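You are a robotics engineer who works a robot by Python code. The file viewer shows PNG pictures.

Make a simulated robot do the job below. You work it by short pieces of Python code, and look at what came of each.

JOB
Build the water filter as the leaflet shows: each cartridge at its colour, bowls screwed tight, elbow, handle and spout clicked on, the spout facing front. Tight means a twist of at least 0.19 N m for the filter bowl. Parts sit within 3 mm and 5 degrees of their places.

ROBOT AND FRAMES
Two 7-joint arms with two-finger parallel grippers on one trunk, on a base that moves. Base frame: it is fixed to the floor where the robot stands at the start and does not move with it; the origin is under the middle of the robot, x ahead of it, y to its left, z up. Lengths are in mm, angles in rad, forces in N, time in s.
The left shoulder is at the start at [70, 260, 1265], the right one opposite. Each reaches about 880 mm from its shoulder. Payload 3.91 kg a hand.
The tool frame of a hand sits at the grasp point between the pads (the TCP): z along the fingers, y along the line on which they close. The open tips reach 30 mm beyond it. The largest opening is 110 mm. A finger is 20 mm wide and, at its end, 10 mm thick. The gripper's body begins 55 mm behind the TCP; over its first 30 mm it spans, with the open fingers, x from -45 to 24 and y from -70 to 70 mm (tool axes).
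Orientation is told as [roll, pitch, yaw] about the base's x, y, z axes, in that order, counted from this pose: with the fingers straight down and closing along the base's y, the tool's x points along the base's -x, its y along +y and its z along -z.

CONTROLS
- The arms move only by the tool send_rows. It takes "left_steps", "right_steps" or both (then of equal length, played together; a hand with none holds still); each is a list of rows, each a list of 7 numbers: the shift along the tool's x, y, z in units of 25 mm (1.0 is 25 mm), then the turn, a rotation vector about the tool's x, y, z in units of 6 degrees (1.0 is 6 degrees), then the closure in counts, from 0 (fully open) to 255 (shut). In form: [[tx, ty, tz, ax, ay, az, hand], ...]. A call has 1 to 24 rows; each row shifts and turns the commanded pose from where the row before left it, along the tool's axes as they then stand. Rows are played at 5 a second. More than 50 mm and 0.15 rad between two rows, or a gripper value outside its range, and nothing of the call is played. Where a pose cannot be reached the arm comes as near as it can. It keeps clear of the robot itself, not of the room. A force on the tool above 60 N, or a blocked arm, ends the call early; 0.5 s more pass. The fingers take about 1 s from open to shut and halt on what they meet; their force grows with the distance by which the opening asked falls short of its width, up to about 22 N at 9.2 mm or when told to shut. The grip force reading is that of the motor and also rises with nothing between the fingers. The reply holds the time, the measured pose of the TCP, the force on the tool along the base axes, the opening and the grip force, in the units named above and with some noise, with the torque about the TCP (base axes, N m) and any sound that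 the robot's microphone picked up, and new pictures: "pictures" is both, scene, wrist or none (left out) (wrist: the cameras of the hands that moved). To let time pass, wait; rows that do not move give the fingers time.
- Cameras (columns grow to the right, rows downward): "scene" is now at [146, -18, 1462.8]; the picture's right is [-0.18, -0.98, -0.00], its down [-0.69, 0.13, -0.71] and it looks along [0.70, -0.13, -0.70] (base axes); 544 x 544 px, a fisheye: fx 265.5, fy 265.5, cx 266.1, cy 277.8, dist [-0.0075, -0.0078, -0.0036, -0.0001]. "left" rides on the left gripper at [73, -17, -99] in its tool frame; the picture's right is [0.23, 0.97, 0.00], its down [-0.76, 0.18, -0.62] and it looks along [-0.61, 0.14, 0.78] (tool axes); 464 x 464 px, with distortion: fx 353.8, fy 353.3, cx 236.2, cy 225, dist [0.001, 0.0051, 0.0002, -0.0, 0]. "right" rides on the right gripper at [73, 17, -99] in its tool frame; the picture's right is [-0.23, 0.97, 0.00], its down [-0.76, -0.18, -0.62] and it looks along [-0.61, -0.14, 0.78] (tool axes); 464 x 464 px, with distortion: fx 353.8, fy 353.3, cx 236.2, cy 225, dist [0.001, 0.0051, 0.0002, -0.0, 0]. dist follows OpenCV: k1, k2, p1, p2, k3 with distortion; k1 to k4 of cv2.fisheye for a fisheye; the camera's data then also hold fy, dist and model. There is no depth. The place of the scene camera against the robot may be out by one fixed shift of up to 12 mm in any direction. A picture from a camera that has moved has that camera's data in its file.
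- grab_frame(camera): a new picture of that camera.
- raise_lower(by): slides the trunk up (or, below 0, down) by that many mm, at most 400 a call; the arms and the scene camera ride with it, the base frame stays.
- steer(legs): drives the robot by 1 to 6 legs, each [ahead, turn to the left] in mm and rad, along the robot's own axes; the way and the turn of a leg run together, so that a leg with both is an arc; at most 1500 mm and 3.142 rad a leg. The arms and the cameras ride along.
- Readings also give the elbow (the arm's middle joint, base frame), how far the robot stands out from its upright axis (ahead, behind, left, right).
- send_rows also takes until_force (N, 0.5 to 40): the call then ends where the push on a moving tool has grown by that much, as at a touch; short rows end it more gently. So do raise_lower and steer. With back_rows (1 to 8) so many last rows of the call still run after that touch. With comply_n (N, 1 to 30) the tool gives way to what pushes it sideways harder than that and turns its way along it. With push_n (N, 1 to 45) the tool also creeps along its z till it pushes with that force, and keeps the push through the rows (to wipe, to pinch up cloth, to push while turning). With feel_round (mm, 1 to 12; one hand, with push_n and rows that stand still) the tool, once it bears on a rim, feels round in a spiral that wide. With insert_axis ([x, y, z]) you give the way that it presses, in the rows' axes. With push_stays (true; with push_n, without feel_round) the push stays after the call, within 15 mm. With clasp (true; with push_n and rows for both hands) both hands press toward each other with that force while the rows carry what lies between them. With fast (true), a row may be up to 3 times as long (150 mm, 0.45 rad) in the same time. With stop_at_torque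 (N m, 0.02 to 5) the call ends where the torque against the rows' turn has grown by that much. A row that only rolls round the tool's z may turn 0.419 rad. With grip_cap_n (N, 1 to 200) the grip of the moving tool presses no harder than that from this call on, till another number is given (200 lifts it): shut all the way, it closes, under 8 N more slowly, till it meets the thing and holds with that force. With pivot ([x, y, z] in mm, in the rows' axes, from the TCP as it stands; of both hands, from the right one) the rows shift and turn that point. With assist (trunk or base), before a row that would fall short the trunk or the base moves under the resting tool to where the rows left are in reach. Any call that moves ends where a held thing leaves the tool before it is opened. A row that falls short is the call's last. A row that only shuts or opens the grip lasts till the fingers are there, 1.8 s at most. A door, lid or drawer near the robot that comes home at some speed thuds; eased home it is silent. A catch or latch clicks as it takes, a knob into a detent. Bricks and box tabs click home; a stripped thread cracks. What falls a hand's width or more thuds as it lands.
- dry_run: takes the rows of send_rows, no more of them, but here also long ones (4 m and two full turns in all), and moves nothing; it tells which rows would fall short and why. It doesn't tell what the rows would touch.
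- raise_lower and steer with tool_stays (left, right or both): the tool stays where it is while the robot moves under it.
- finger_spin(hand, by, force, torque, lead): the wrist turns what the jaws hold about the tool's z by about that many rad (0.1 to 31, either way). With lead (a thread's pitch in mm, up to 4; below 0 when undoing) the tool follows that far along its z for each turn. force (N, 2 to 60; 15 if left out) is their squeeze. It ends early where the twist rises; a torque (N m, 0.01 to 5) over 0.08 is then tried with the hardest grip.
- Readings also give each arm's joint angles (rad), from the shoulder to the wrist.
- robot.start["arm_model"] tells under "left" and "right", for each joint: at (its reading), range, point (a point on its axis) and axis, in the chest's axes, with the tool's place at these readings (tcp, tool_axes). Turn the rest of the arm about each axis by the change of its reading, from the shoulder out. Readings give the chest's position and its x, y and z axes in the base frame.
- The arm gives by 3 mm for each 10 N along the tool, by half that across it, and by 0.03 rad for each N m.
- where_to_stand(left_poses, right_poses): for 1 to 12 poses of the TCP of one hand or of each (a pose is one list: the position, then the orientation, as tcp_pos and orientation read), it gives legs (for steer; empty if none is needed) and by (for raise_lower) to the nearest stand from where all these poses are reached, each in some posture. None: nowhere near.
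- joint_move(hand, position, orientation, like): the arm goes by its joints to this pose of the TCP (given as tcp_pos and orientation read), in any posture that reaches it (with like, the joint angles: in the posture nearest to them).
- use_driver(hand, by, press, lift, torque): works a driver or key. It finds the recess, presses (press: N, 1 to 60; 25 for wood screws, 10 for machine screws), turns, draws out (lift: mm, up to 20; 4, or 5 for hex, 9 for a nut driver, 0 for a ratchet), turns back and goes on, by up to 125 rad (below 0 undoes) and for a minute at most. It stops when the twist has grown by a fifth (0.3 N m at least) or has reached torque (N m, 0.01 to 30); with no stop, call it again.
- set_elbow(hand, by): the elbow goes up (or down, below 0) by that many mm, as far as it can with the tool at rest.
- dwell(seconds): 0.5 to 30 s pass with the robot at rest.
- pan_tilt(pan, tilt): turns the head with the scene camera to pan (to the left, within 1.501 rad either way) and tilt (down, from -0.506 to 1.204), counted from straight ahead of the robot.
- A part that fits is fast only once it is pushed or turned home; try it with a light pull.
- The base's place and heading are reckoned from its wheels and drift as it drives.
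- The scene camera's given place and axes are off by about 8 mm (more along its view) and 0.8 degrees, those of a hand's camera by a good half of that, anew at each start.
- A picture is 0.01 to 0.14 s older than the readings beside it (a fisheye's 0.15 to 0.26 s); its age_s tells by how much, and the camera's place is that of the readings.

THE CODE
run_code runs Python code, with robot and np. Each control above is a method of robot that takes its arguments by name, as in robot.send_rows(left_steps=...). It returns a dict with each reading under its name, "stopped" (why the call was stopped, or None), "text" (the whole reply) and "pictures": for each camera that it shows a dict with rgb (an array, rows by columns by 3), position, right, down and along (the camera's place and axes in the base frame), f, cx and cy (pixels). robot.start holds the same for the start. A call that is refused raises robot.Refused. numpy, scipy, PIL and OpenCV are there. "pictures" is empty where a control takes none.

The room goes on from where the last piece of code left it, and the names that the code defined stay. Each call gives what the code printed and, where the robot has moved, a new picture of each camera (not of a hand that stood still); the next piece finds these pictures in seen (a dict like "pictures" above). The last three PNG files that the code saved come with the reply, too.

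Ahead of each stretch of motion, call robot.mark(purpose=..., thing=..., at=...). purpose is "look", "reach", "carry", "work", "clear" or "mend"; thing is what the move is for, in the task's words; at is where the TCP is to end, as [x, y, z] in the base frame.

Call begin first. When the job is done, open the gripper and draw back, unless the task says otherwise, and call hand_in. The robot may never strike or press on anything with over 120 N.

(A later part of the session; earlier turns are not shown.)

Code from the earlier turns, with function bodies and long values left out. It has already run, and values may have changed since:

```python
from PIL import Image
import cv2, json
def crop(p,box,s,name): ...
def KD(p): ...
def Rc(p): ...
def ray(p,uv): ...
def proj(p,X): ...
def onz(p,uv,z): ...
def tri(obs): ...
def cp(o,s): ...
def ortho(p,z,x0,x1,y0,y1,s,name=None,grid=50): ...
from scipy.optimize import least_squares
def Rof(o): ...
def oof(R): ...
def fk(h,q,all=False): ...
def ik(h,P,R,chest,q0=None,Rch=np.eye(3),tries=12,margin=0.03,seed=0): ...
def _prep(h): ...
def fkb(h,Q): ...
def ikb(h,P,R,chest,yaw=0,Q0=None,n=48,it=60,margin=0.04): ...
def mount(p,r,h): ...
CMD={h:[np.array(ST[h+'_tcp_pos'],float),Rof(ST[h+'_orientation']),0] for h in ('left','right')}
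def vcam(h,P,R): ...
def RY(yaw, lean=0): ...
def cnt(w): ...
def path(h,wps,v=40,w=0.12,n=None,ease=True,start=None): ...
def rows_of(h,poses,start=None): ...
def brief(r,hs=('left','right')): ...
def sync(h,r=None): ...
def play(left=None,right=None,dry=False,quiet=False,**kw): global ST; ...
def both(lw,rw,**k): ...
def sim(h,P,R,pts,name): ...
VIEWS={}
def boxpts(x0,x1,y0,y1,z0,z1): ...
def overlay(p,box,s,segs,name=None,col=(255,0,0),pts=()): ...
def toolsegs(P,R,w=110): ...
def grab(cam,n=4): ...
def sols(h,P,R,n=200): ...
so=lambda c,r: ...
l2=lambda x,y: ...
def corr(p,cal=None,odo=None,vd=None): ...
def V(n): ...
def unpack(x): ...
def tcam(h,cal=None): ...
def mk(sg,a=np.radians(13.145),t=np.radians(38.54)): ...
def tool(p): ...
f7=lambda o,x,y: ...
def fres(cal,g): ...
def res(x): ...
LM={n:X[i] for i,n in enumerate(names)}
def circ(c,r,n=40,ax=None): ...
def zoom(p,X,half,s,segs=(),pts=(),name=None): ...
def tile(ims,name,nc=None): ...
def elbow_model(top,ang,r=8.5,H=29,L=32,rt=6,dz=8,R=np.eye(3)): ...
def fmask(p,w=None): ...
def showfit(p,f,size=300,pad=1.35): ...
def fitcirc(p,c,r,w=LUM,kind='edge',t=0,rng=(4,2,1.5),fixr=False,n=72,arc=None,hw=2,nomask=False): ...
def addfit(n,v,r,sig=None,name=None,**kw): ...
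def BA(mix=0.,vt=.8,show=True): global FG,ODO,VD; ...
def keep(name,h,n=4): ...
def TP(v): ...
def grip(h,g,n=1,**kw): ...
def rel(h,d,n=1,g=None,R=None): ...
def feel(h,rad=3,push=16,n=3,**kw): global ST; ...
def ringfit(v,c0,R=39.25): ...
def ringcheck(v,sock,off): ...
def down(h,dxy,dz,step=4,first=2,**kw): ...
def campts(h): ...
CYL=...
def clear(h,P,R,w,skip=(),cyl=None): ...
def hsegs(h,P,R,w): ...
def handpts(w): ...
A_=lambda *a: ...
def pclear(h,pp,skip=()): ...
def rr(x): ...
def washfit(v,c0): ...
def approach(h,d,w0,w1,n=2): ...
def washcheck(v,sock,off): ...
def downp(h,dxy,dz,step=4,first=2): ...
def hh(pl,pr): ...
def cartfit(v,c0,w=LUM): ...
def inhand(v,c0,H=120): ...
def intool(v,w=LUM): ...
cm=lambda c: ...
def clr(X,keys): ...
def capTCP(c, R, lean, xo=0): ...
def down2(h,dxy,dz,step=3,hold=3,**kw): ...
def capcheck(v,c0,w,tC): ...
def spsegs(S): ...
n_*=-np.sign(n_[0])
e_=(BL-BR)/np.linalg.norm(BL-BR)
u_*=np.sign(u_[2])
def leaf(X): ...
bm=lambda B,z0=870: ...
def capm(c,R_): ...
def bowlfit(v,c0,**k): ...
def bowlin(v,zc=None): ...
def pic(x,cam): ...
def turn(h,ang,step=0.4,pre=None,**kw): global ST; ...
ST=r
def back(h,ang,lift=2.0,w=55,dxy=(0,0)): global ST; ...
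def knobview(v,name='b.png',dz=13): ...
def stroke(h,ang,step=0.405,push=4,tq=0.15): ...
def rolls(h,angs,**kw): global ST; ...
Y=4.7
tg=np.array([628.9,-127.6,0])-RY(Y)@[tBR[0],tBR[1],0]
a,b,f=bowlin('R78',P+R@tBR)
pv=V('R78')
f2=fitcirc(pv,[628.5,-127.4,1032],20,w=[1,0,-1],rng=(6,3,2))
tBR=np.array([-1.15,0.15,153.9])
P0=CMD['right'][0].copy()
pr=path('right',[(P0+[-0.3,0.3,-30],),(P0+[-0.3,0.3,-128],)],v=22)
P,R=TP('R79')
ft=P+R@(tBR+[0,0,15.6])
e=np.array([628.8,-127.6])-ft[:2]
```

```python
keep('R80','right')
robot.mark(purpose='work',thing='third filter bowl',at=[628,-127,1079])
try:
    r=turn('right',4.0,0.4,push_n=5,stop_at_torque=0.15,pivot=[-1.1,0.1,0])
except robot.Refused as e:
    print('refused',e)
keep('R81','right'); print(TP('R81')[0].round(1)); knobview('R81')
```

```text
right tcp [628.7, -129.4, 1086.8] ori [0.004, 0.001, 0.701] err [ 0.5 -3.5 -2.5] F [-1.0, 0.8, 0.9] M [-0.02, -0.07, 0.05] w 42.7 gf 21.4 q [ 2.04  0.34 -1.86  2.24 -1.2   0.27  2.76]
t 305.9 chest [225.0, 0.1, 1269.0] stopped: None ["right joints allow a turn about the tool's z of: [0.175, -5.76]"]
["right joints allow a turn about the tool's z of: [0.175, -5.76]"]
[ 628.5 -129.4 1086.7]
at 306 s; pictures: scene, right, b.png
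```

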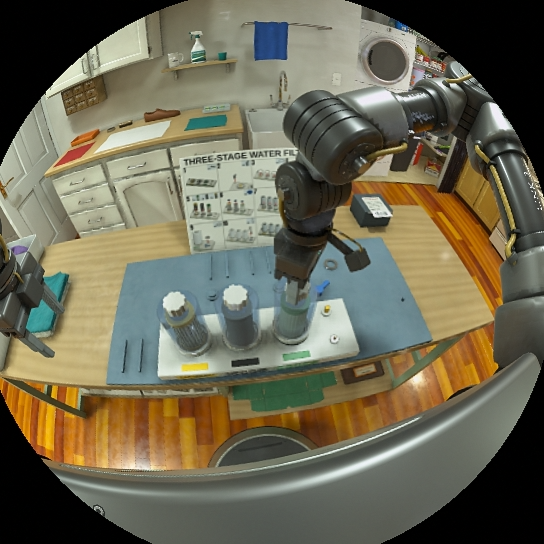

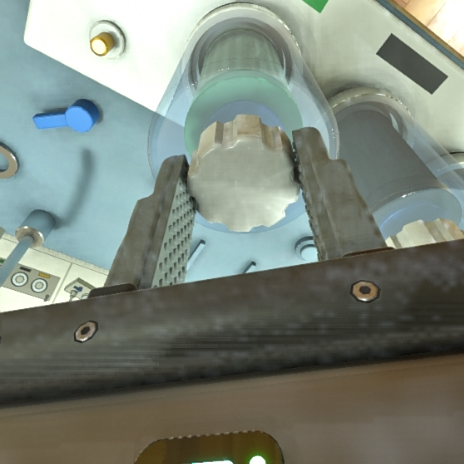

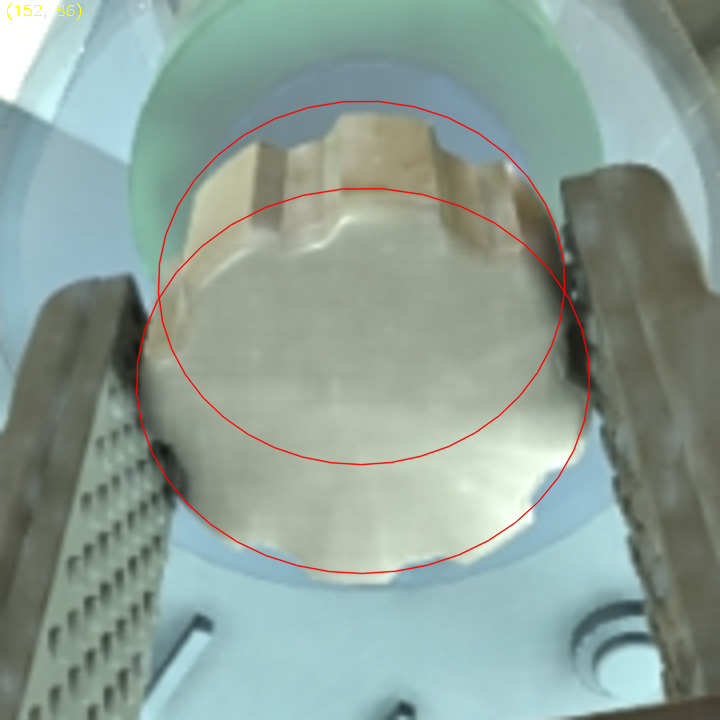

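```python
r=back('right',5.6,lift=2.5,dxy=(0.7,0.7)); keep('R82','right'); knobview('R82','a.png')
r=stroke('right',5.6); keep('R83','right'); print(TP('R83')[0].round(1))
if not r['stopped']:
    r=back('right',5.6,lift=2.0); keep('R84','right')
    r=stroke('right',5.6); keep('R85','right'); print(TP('R85')[0].round(1)); knobview('R85')
```

```text
right tcp [629.5, -128.3, 1089.6] ori [0.002, 0.0, 0.019] err [0.8 1.1 2.8] F [0.1, 0.9, 0.2] M [-0.04, 0.04, -0.03] w 55.1 gf 0.0 q [ 2.09  0.32 -1.94  2.24 -1.12  0.27 -2.84]
t 309.8 chest [226.3, 0.1, 1268.2] stopped: None ["right joints allow a turn about the tool's z of: [5.76, -0.175]"]
right tcp [629.9, -128.3, 1086.1] ori [0.002, 0.002, 0.697] err [ 0.4  0.  -3.5] F [-1.0, -0.1, 3.6] M [0.01, 0.03, 0.04] w 42.5 gf 21.7 q [ 1.93  0.36 -1.72  2.24 -1.35  0.26  2.76]
t 314.0 chest [226.1, -0.0, 1268.2] stopped: None ["right joints allow a turn about the tool's z of: [0.175, -5.76]"]
["right joints allow a turn about the tool's z of: [0.175, -5.76]"]
[ 629.  -128.3 1085.9]
right tcp [628.6, -128.0, 1086.5] ori [0.002, -0.002, 0.022] err [-1.3  0.3  0.4] F [-0.3, -0.5, -0.2] M [-0.03, 0.01, 0.01] w 54.3 gf 0.0 q [ 2.07  0.33 -1.91  2.25 -1.14  0.26 -2.84]
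t 318.1 chest [226.5, 0.1, 1267.8] stopped: None ["right joints allow a turn about the tool's z of: [5.76, -0.175]"]
right tcp [629.4, -128.0, 1084.2] ori [0.001, 0.002, 0.698] err [ 0.8  0.  -2.3] F [-0.4, -0.8, 1.7] M [-0.03, 0.02, 0.04] w 42.4 gf 22.6 q [ 1.92  0.36 -1.7   2.23 -1.36  0.25  2.76]
t 322.4 chest [226.1, -0.1, 1267.9] stopped: None ["right joints allow a turn about the tool's z of: [0.175, -5.76]"]
["right joints allow a turn about the tool's z of: [0.175, -5.76]"]
[ 628.7 -128.7 1084.2]
at 322 s; pictures: scene, right, a.png, b.png
```

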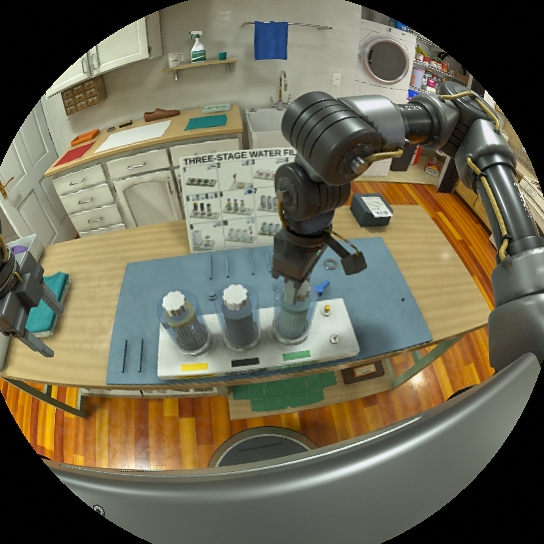

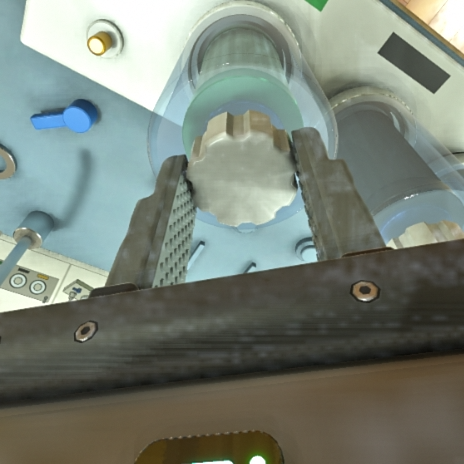

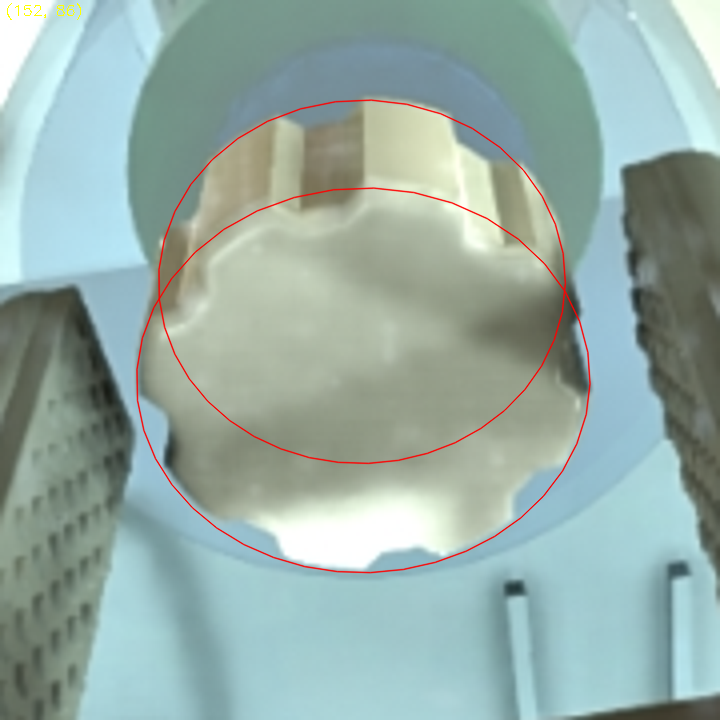

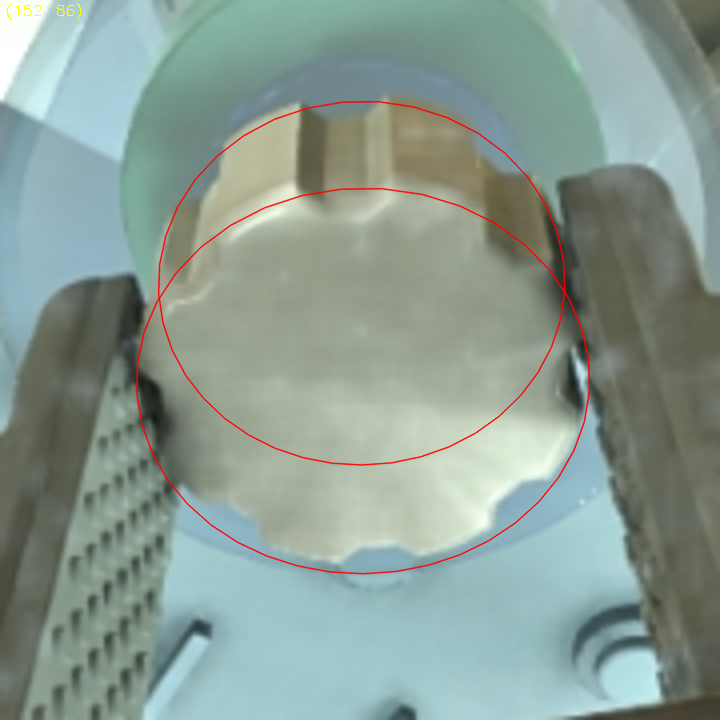

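```python
r=back('right',5.6,lift=0.0); keep('R86','right')
grip('right',cnt(28),1,quiet=True); print(ST['right_moment'],ST['right_width'])
r=rolls('right',[.41]*7+[.3,.2]+[.14]*15,push_n=3,stop_at_torque=0.27)
keep('R87','right'); print(TP('R87')[0].round(1)); knobview('R87')
```

```text
right tcp [629.8, -127.8, 1083.2] ori [0.0, 0.001, 0.017] err [ 0.4  0.2 -1. ] F [-0.7, 0.3, 0.3] M [0.01, 0.04, -0.03] w 55.7 gf 0.0 q [ 2.06  0.33 -1.92  2.24 -1.14  0.26 -2.83]
t 326.3 chest [226.5, -0.0, 1267.9] stopped: None ["right joints allow a turn about the tool's z of: [5.76, -0.175]"]
[-0.06, -0.02, -0.01] 42.8
right tcp [629.3, -128.3, 1080.4] ori [0.002, 0.0, 2.778] err [-0.5 -0.5 -2.8] F [0.0, 0.3, 0.1] M [-0.03, 0.0, -0.34] w 42.8 gf 22.0 q [ 1.96  0.35 -1.77  2.24 -1.3   0.25  0.68]
t 330.2 chest [226.2, 0.1, 1267.9] stopped: stopped in row 12 (right hand): the torque grew by the amount asked; the commanded pose is now the measured one ["right joints allow a turn about the tool's z of: [2.269, -3.665]", 'stopped in row 12 (right hand): the torque grew by the amount asked; the commanded pose is now the measured one']
turned 3.522 of 5.47
[ 629.1 -128.3 1080.8]
at 330 s; pictures: scene, right, b.png
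```

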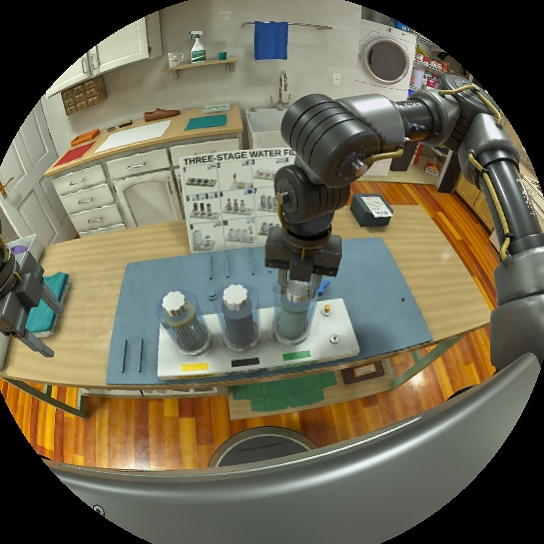

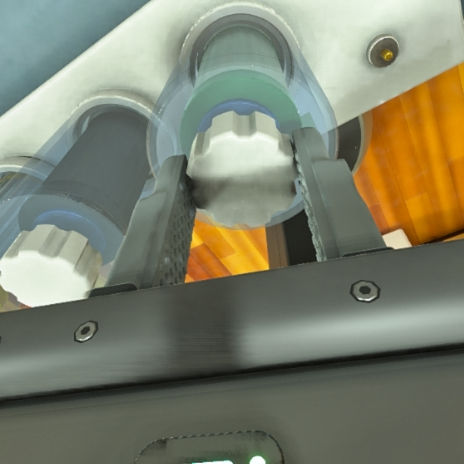

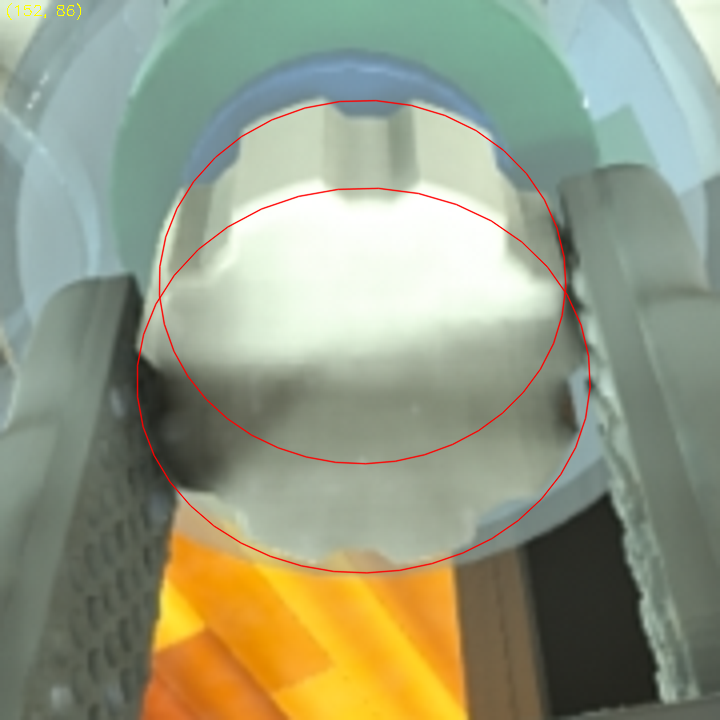

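```python
CYL['bowlG']=[628.7,-127.8,42,1048]; CYL['knobG']=[628.7,-127.8,24,1068]
def inview(v,X,m=8):
    p=V(v); d=np.array(X,float)-p['position']
    if d@p['along']<=0.3*np.linalg.norm(d): return False
    u=proj(p,X); H=p['rgb'].shape[0]
    if not(m<u[0]<H-m and m<u[1]<H-m): return False
    if v[0]=='R' and u[1]>312-u[0]*.155: return False
    if v[0]=='L' and u[1]>278+u[0]*.13: return False
    return True
def gallery(X,size,name,views=None,px=300,nc=5,segs=(),maxd=420):
    ims=[];nm=[]
    for v in (views or VIEWS):
        if v[0]=='S' and views is None: continue
        if not inview(v,X): continue
        p=V(v); d=np.linalg.norm(np.array(X)-p['position'])
        if views is None and d>maxd: continue
        half=max(6,int(size*p['f']/d*1.1)); im=zoom(p,X,half,px/(2*half),segs=segs); cv2.putText(im,v+' %d'%d,(5,px-10),0,.6,(0,0,255),2); ims.append(im); nm.append(v)
    tile(ims,name,nc); return nm
print(gallery([650,-222,918],24,'a.png',px=250,nc=6)); print(gallery([582,-220,915],24,'b.png',px=250,nc=6))
```

```text
['R10', 'L12', 'R28', 'L42', 'R58', 'R65', 'R66', 'R79', 'R80', 'R81', 'R82', 'R83', 'R84', 'R85', 'R86']
['R10', 'L12', 'L42', 'R58', 'R65', 'R66', 'R79', 'R80', 'R82', 'R84', 'R86', 'R87']
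at 330 s; pictures: a.png, b.png
```

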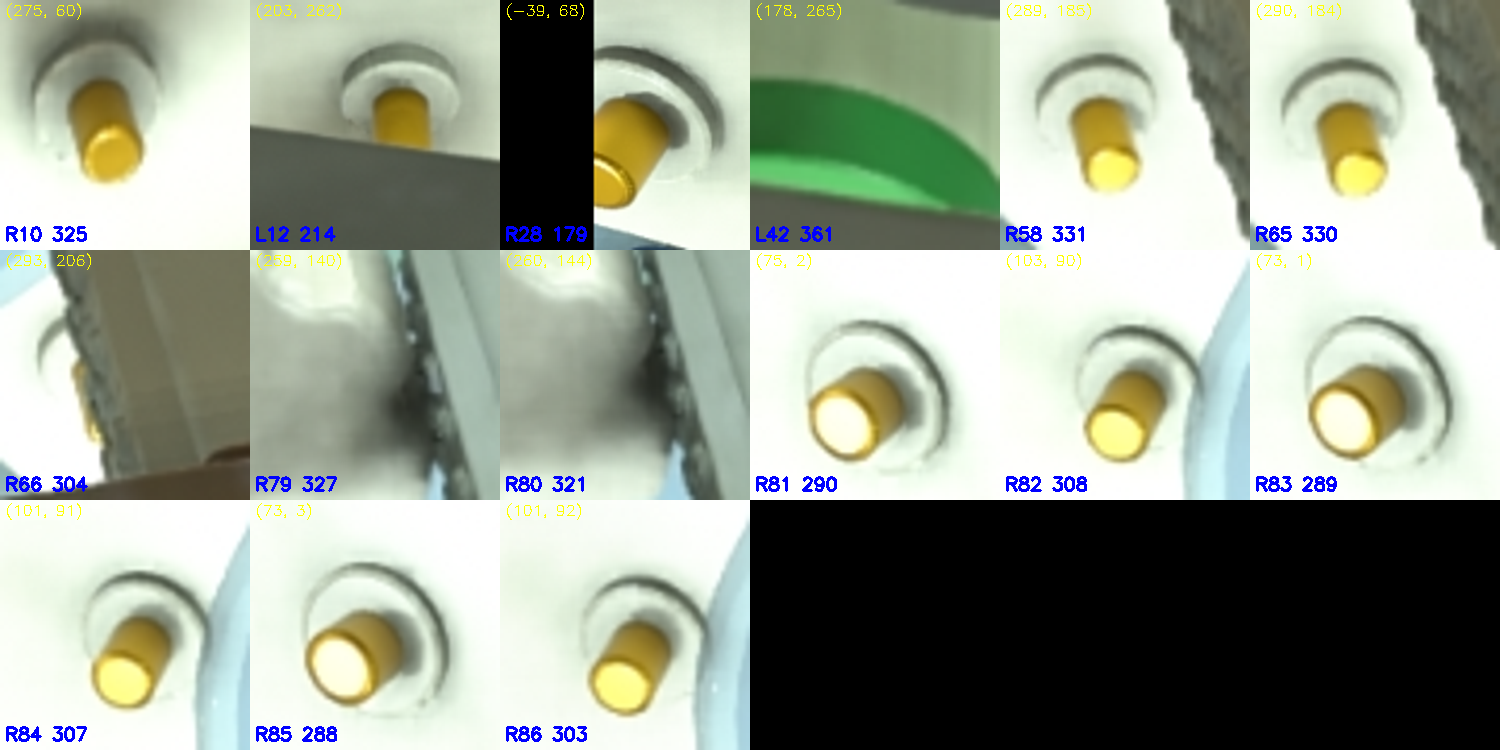

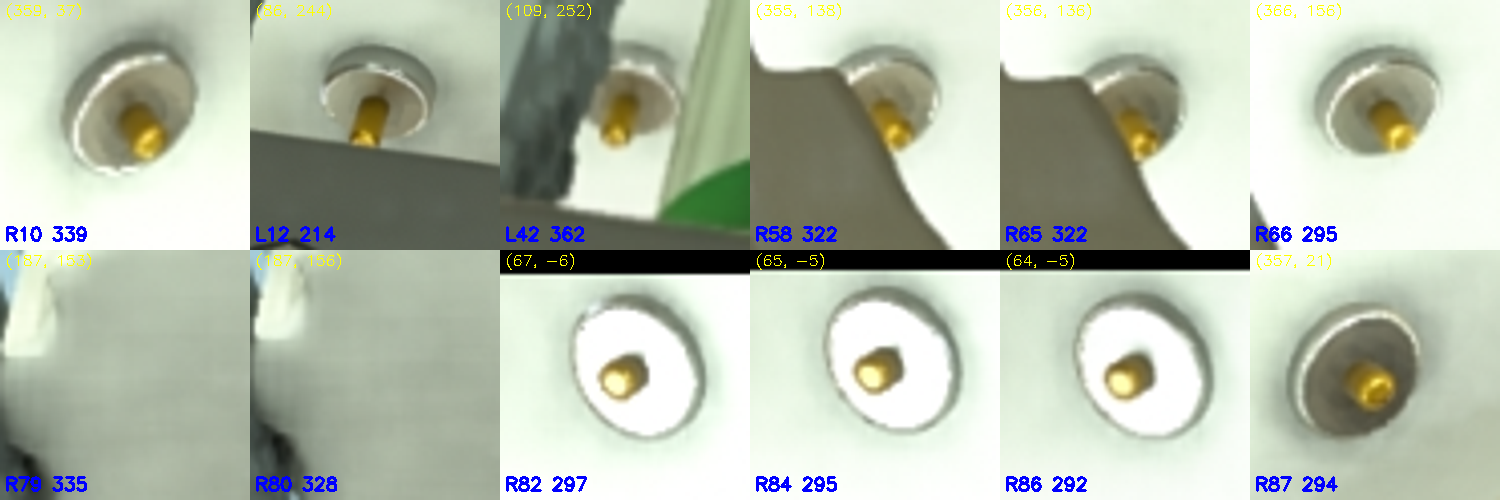

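```python
from scipy import ndimage as ndi
DIRS=np.c_[np.cos(np.arange(24)*np.pi/12),np.sin(np.arange(24)*np.pi/12)]
def support(v,X,size,score,thr,up=6):
    p=V(v); d=np.linalg.norm(np.array(X)-p['position']); half=int(size*p['f']/d*1.1)+2
    c=np.round(proj(p,X)).astype(int); box=(c[0]-half,c[1]-half,c[0]+half,c[1]+half)
    im=np.array(Image.fromarray(p['rgb']).crop(box).resize((2*half*up,2*half*up),Image.BICUBIC)).astype(float)
    s=score(im); m=s>(thr if thr>1 else thr*np.percentile(s,99)); lab,n=ndi.label(m); k=np.argmax(np.bincount(lab.ravel())[1:])+1
    yy,xx=np.nonzero(lab==k); u=(np.c_[xx,yy]+.5)/up-.5+box[:2]
    return (u@DIRS.T).max(0)
def cylfit(sup,x0,prior=.7):
    vs=list(sup); PV={v:V(v) for v in vs}
    def res(x):
        o=[]
        for i,v in enumerate(vs):
            X=np.vstack([circ([x[0],x[1],z],x[2],48) for z in x[3:5]]); u=proj(PV[v],X)+x[5+2*i:7+2*i]
            o+=[((u@DIRS.T).max(0)-sup[v])/.3/2, x[5+2*i:7+2*i]/prior]
        return np.concatenate(o)
    s=least_squares(res,np.r_[x0,np.zeros(2*len(vs))],loss='soft_l1'); print(s.x[:5].round(2),{v:s.x[5+2*i:7+2*i].round(1).tolist() for i,v in enumerate(vs)}); return s.x[:5]
BR=lambda im:(im[...,0]-im[...,2])/(im[...,0]+im[...,2]+40)*255
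xs=cylfit({v:support(v,[650,-222,920],22,BR,.42) for v in ['R10','R58','R65','R81','R82','R83','R84','R85','R86']},[650,-222,6,910,930])
xh=cylfit({v:support(v,[582,-220,915],12,BR,.5) for v in ['R10','L42','R66','R82','R84','R86','R87']},[582,-220,3,910,922])
cy=lambda x:[circ([x[0],x[1],z],x[2]) for z in x[3:5]]
gallery([650,-222,918],24,'a.png',['R10','R65','R81','R86','R28','L12'],px=400,nc=3,segs=cy(xs)+[circ([xs[0],xs[1],xs[3]],13)])
gallery([582,-220,915],24,'b.png',['R10','L42','R66','R86','R87','L12'],px=400,nc=3,segs=cy(xh)+[circ([xh[0],xh[1],xh[3]],13)])
```

```text
[ 656.01 -223.03    5.58  912.58  928.56] {'R10': [1.5, -1.1], 'R58': [0.7, -0.9], 'R65': [-0.0, -0.1], 'R81': [0.3, 0.9], 'R82': [-0.9, 1.1], 'R83': [0.5, 0.5], 'R84': [0.6, -0.2], 'R85': [-0.3, -0.4], 'R86': [0.3, 0.8]}
[ 581.11 -219.13    2.42  911.35  919.85] {'R10': [1.6, -0.4], 'L42': [-0.4, -1.1], 'R66': [1.7, -0.5], 'R82': [-1.7, 2.0], 'R84': [0.2, 0.3], 'R86': [0.0, 1.6], 'R87': [-1.4, 0.2]}
at 330 s; pictures: a.png, b.png
```

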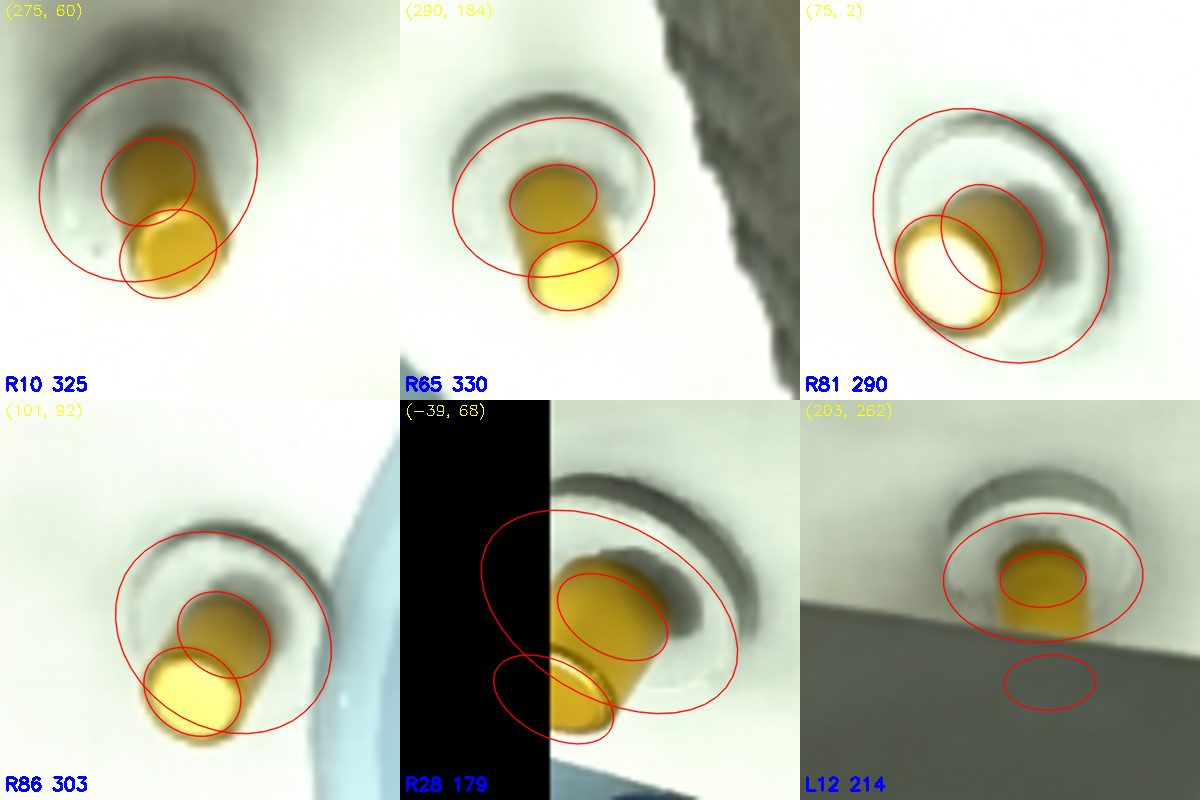

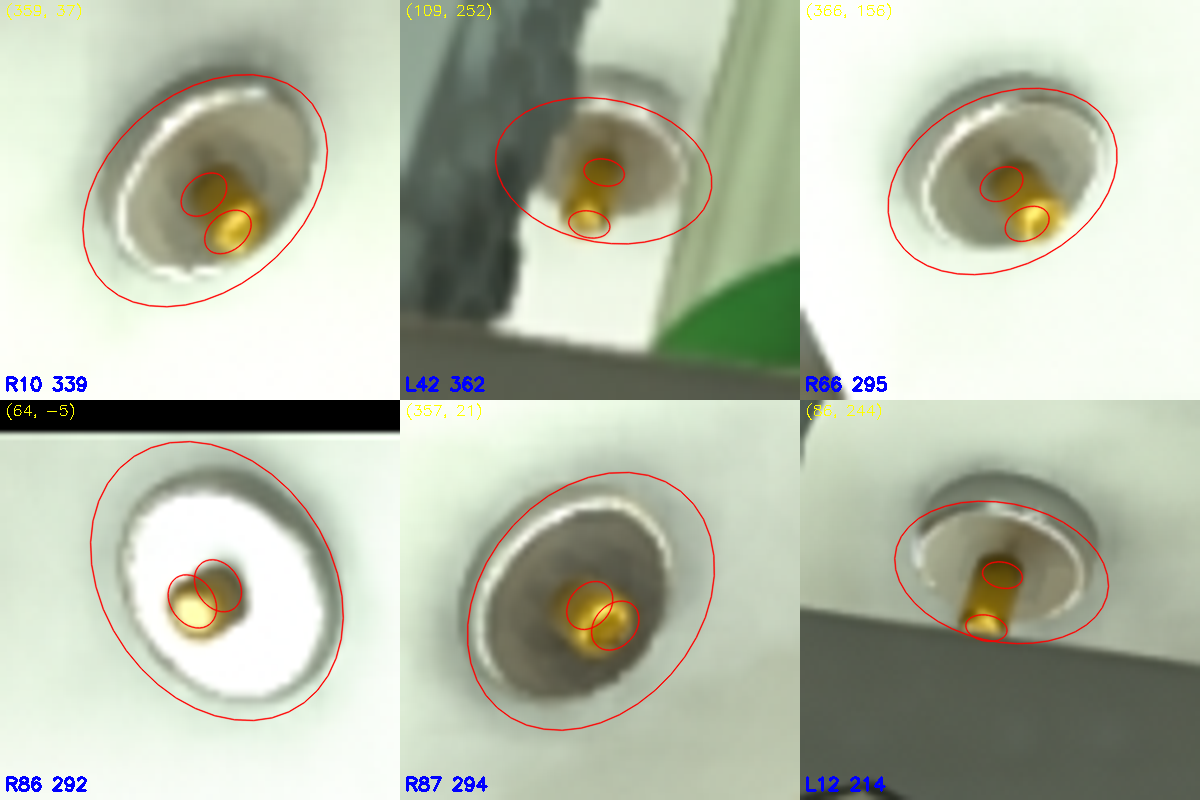

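```python
LM['sstem']=np.array([656.0,-223.0,929.]); LM['hstem']=np.array([581.1,-219.1,920.5])
print(gallery([744,-243,882],32,'a.png',px=250,nc=6,maxd=450)); print(gallery([823.7,-304,874],28,'b.png',px=250,nc=6,maxd=480)); print(gallery([884,-250,890],32,'c.png',px=250,nc=6,maxd=500))
```

```text
['R3', 'R10', 'L12', 'L13', 'R28', 'L42', 'R42', 'L43', 'R58', 'R65', 'R66', 'R70', 'R76', 'R77', 'R79', 'R80', 'R81', 'R82', 'R83', 'R84', 'R85', 'R86']
['R3', 'R10', 'R42', 'R43', 'R44', 'R52', 'R53', 'R58', 'R65', 'R66', 'R76', 'R77', 'R82', 'R84', 'R86']
['R3', 'R10', 'L42', 'R52', 'R53', 'R76', 'R77', 'R81', 'R83', 'R85']
at 330 s; pictures: a.png, b.png, c.png
```

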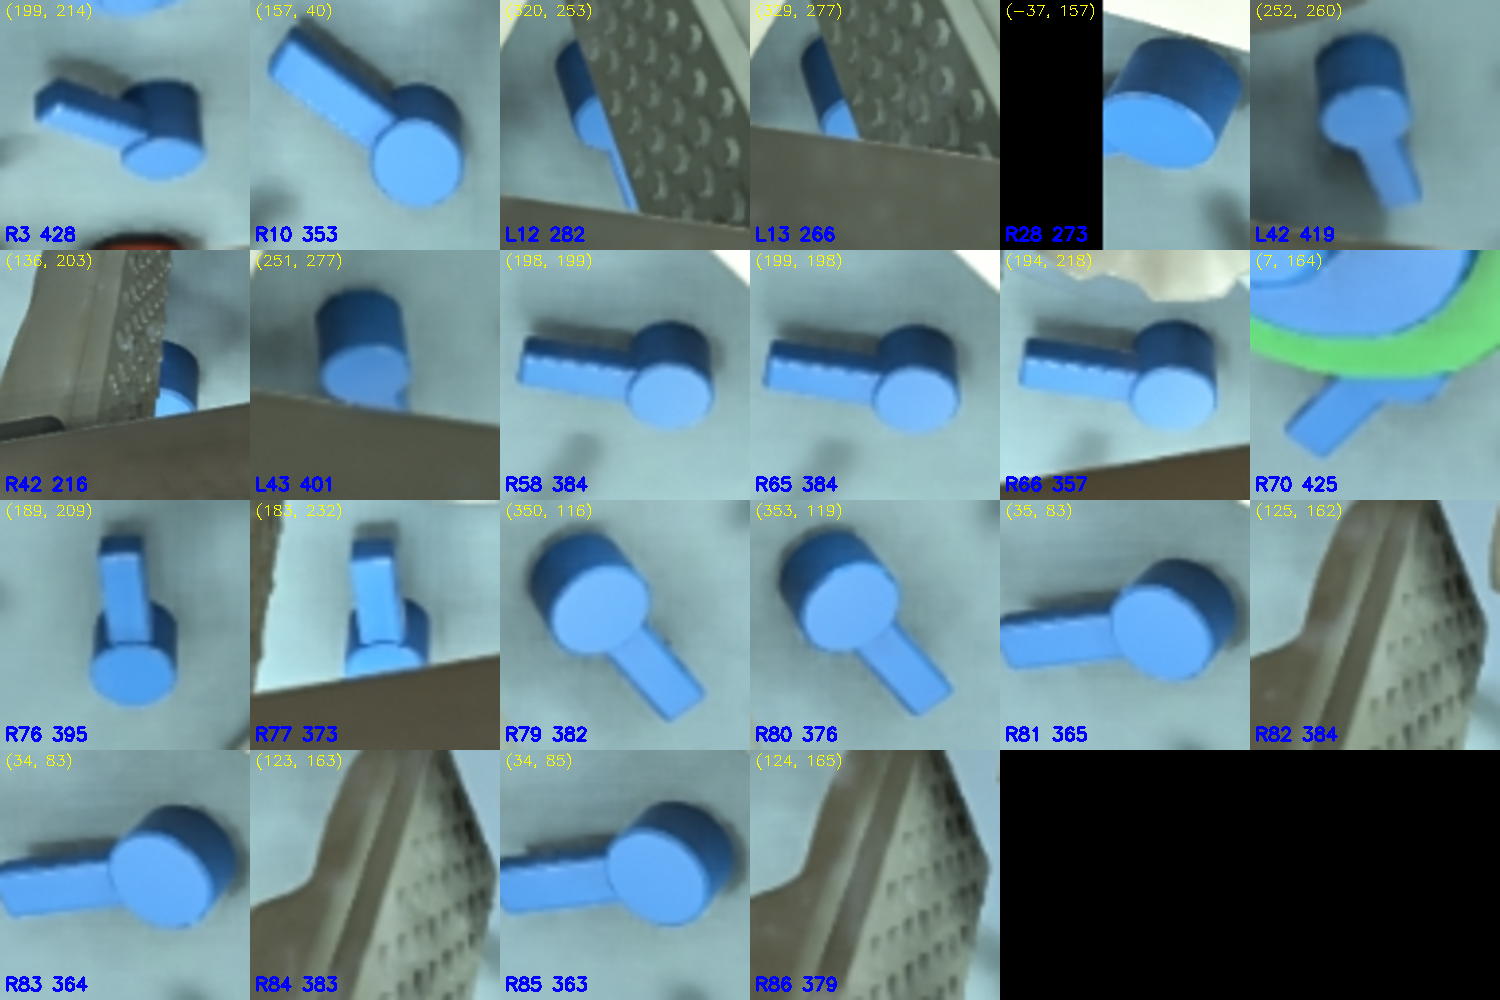

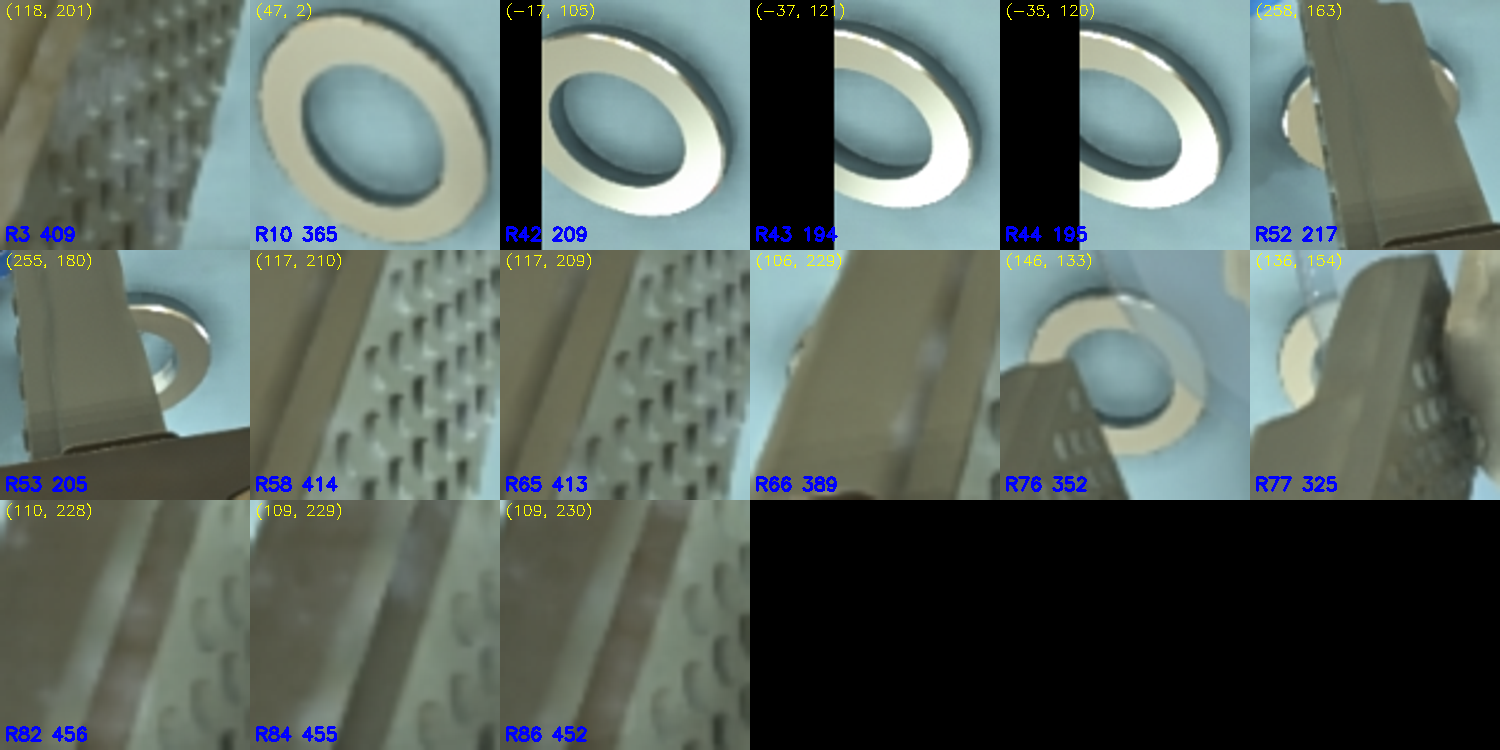

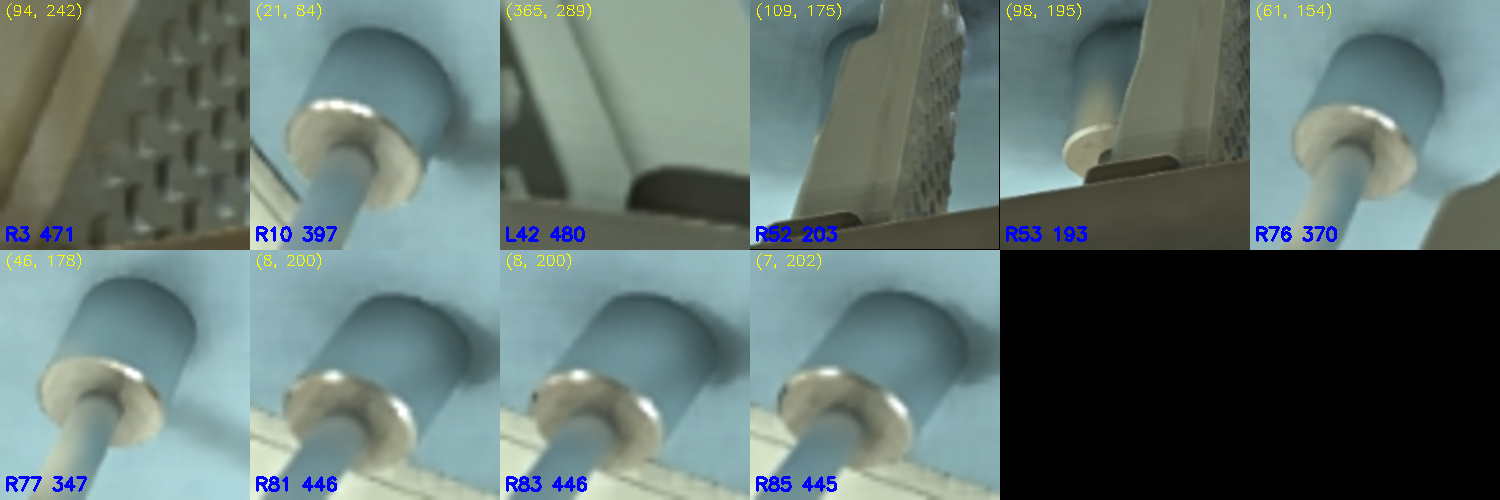

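```python
D72=np.c_[np.cos(np.arange(120)*np.pi/60),np.sin(np.arange(120)*np.pi/60)]
def contour(v,X,size,score,thr,up=5,n=160):
    p=V(v); d=np.linalg.norm(np.array(X)-p['position']); half=int(size*p['f']/d*1.25)+2
    c=np.round(proj(p,X)).astype(int); box=(c[0]-half,c[1]-half,c[0]+half,c[1]+half)
    im=np.array(Image.fromarray(p['rgb']).crop(box).resize((2*half*up,2*half*up),Image.BICUBIC)).astype(float)
    m=score(im)>thr; lab,_=ndi.label(m); k=np.argmax(np.bincount(lab.ravel())[1:])+1
    cs,_=cv2.findContours((lab==k).astype(np.uint8),cv2.RETR_EXTERNAL,cv2.CHAIN_APPROX_NONE); c_=max(cs,key=len)[:,0]
    c_=c_[(c_.min(1)>1)&(c_.max(1)<2*half*up-2)]; c_=c_[::max(1,len(c_)//n)]
    return (c_+.5)/up-.5+box[:2]
def sdf(p,parts,u):
    return np.min([((u@D72.T)-(proj(p,X)@D72.T).max(0)).max(1) for X in parts],0)
def hmodel(x):
    cx,cy_,r,z0,z1,a,L,hw,lt,lb=x[:10]; e=np.array([np.cos(a),np.sin(a),0]); n_=np.array([-e[1],e[0],0]); c=np.array([cx,cy_,0])
    return [np.vstack([circ([cx,cy_,z],r,48) for z in (z0,z1)]),np.array([c+e*s+n_*t+[0,0,z] for s in (0,L) for t in (-hw,hw) for z in (lt,lb)])]
def silfit(cont,model,x0,prior=.7,x0w=None):
    vs=list(cont); PV={v:V(v) for v in vs}; n=len(x0)
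    def res(x):
        o=[]; parts=model(x[:n])
        for i,v in enumerate(vs):
            off=x[n+2*i:n+2+2*i]; o+=[sdf(PV[v],parts,cont[v]-off)/.3*np.sqrt(15/len(cont[v])), off/prior]
        if x0w is not None: o.append((x[:n]-x0)*x0w)
        return np.concatenate(o)
    s=least_squares(res,np.r_[x0,np.zeros(2*len(vs))],loss='soft_l1',f_scale=.5); print(s.x[:n].round(3).tolist(),{v:s.x[n+2*i:n+2+2*i].round(1).tolist() for i,v in enumerate(vs)}); return s.x[:n]
BS=lambda im:(im[...,2]-im[...,0])/(im[...,2]+im[...,0]+20)
hv=['R3','R10','L42','R58','R65','R66','R76','R79','R80','R81','R83','R85']
hc={v:contour(v,[744,-243,882],36,BS,.29) for v in hv}
xH=silfit(hc,hmodel,[736,-234,11,870,888,-.87,42,5,886,880])
def hsegs(x):
    pa=hmodel(x); B=pa[1]; return [pa[0][:48],pa[0][48:],B[[0,4,6,2]],B[[1,5,7,3]]]
gallery([744,-243,882],32,'a.png',['R3','R10','L42','R66','R76','R80'],px=450,nc=3,segs=hsegs(xH))
for v in ['R10','R42','R43','R44','R76']:
    f=fitcirc(V(v),[823.7,-304,875],13,w=[1,0,-1],t=0,rng=(5,3,2)); f2=fitcirc(V(v),[823.7,-304,875],20,w=[-1,0,1],rng=(5,3,2))
    print(v,f and (f['c'].round(1),round(f['r'],2),f['n']),f2 and (f2['c'].round(1),round(f2['r'],2),f2['n']))
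```

```text
[736.894, -233.279, 11.475, 870.054, 888.609, -1.0, 41.191, 5.482, 886.252, 879.468] {'R3': [0.3, -0.4], 'R10': [0.7, -0.8], 'L42': [-0.6, -0.2], 'R58': [-0.2, -0.2], 'R65': [-1.1, 0.3], 'R66': [0.0, -0.3], 'R76': [0.4, 0.2], 'R79': [-1.0, 0.1], 'R80': [-1.5, -0.7], 'R81': [-0.4, 1.1], 'R83': [-0.2, 0.8], 'R85': [-0.9, 0.2]}
R10 (array([ 825.2, -302.9,  875. ]), np.float64(13.06), 72) (array([ 824.7, -303.2,  875. ]), np.float64(20.97), 72)
R42 (array([ 825.2, -303.3,  875. ]), np.float64(13.15), 72) (array([ 824.8, -303.6,  875. ]), np.float64(21.05), 52)
R43 (array([ 825.3, -304.4,  875. ]), np.float64(13.11), 45) (array([ 824.9, -304.8,  875. ]), np.float64(20.93), 39)
R44 (array([ 825.7, -304.3,  875. ]), np.float64(13.16), 45) (array([ 825.4, -304.8,  875. ]), np.float64(20.98), 40)
R76 (array([ 825.8, -303. ,  875. ]), np.float64(13.02), 38) (array([ 825.7, -303.7,  875. ]), np.float64(20.86), 35)
at 330 s; pictures: a.png
```

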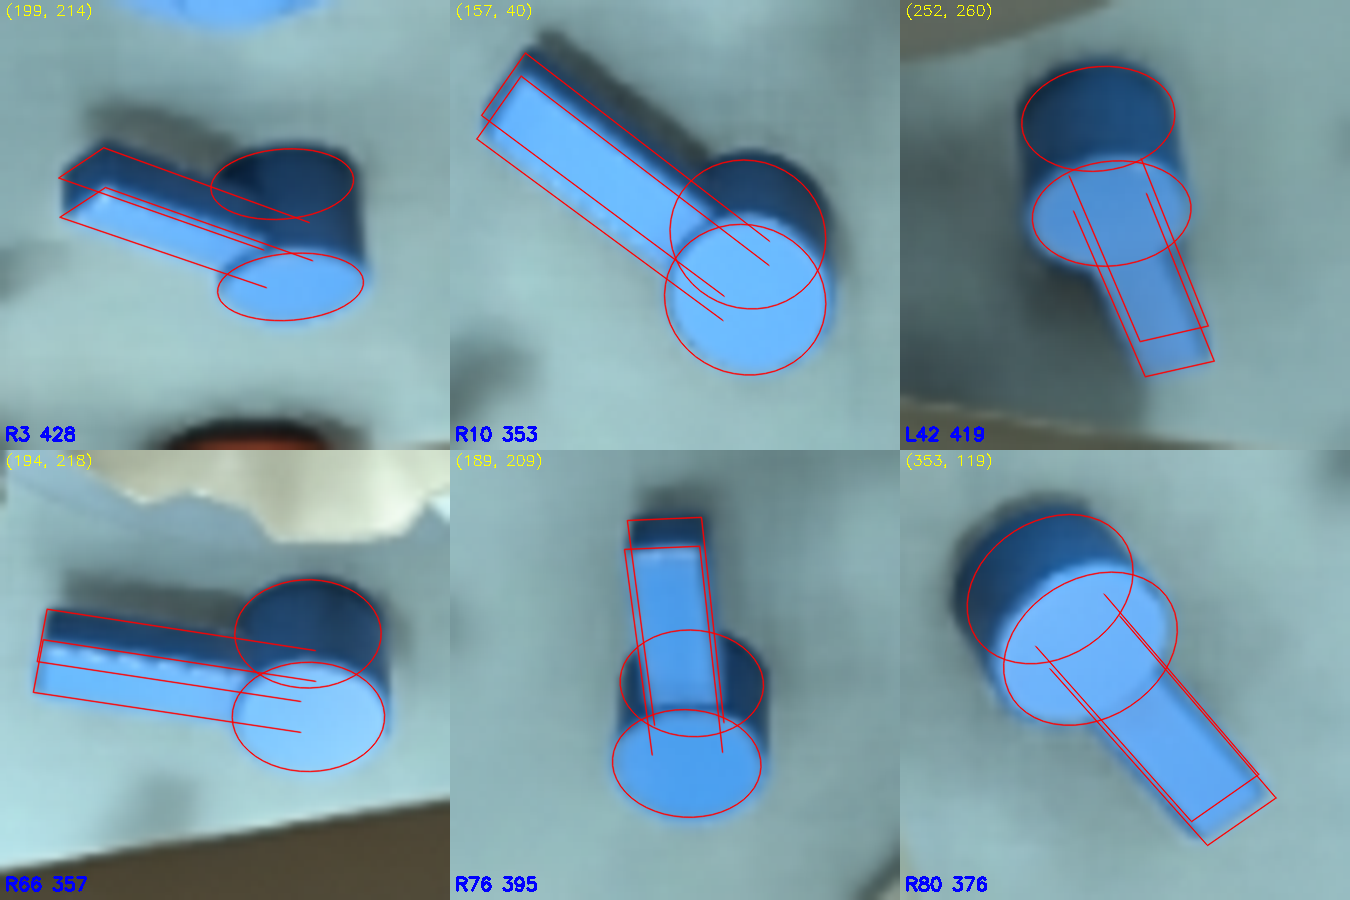

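```python
c=[v for v in VIEWS if v[0]!='S' and inview(v,[985,-200,930]) or v[0]!='S' and inview(v,[990,-100,940])]
print([(v,round(np.linalg.norm(V(v)['position']-[985,-200,930]))) for v in c])
tile([cv2.putText(cv2.resize(VIEWS[v]['rgb'],(300,300)),v,(5,290),0,.8,(255,0,0),2) for v in c],'a.png',5)
```

```text
[('L2', 496), ('R2', 620), ('R10', 453), ('R31', 269), ('R34', 235), ('R35', 237)]
at 330 s; pictures: a.png
```

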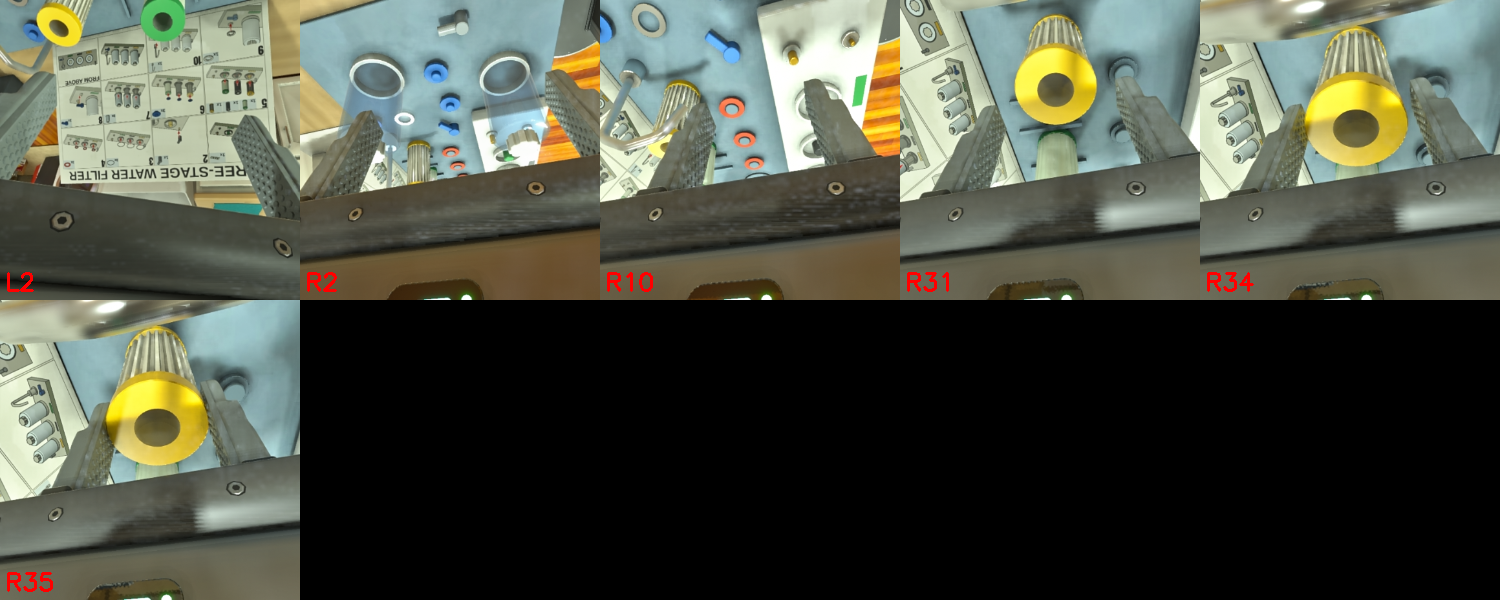

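```python
print(BR,n_.round(3),e_.round(3),u_.round(3))
def rect(v,e0,e1,u0,u1,s=4):
    p=V(v); E_,U_=np.meshgrid(np.linspace(e1,e0,int((e1-e0)*s)),np.linspace(u1,u0,int((u1-u0)*s)))
    X=BR+E_.reshape(-1,1)*e_+U_.reshape(-1,1)*u_; u=proj(p,X).astype(np.float32).reshape(E_.shape+(2,))
    return cv2.remap(p['rgb'],u[...,0],u[...,1],cv2.INTER_CUBIC)
for nm,(ec,uc) in dict(above=(45,45),p8=(45,130),p9=(370,45),p10=(260,45)).items():
    X=BR+ec*e_+uc*u_; c=[(round(np.linalg.norm(V(v)['position']-X)),v) for v in VIEWS if v[0]!='S' and inview(v,X,0)]
    print(nm,sorted(c))
```

```text
<function <lambda> at 0x7f64df83f920> [-0.86  0.04  0.51] [0.04 1.   0.  ] [ 0.5  -0.02  0.86]
Traceback (most recent call last):
  File "code125", line 7, in <module>
    X=BR+ec*e_+uc*u_; c=[(round(np.linalg.norm(V(v)['position']-X)),v) for v in VIEWS if v[0]!='S' and inview(v,X,0)]
      ~~^~~~~~
TypeError: unsupported operand type(s) for +: 'function' and 'float'
at 330 s; pictures: none, as the robot has not moved
```

```python
BRASS=BR; BR=np.array([933.,-319,870])
for nm,(ec,uc) in dict(above=(45,45),p8=(45,130),p9=(370,45),p10=(260,45)).items():
    X=BR+ec*e_+uc*u_; c=[(round(np.linalg.norm(V(v)['position']-X)),v) for v in VIEWS if v[0]!='S' and inview(v,X,0)]
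    print(nm,sorted(c))
tile([rect('L2',0,430,0,190,3.4),rect('L3',0,430,0,190,3.4)],'a.png',1)
```

```text
above [(148, 'R53'), (158, 'R52'), (355, 'R76'), (488, 'R3'), (535, 'L2'), (562, 'R2')]
p8 [(513, 'L2'), (555, 'R2')]
p9 [(269, 'L38'), (269, 'L39'), (275, 'R39'), (302, 'L36'), (302, 'R38'), (443, 'L1'), (451, 'L2'), (482, 'L62'), (487, 'R73'), (488, 'L61'), (542, 'L4'), (542, 'L6'), (543, 'L3'), (543, 'L7'), (543, 'L8'), (543, 'L9'), (562, 'L60'), (605, 'R10')]
p10 [(224, 'R39'), (257, 'R38'), (307, 'R35'), (334, 'R31'), (456, 'L2'), (482, 'R72'), (483, 'R71'), (486, 'R69'), (528, 'R10'), (585, 'L60'), (728, 'R2')]
at 330 s; pictures: a.png
```

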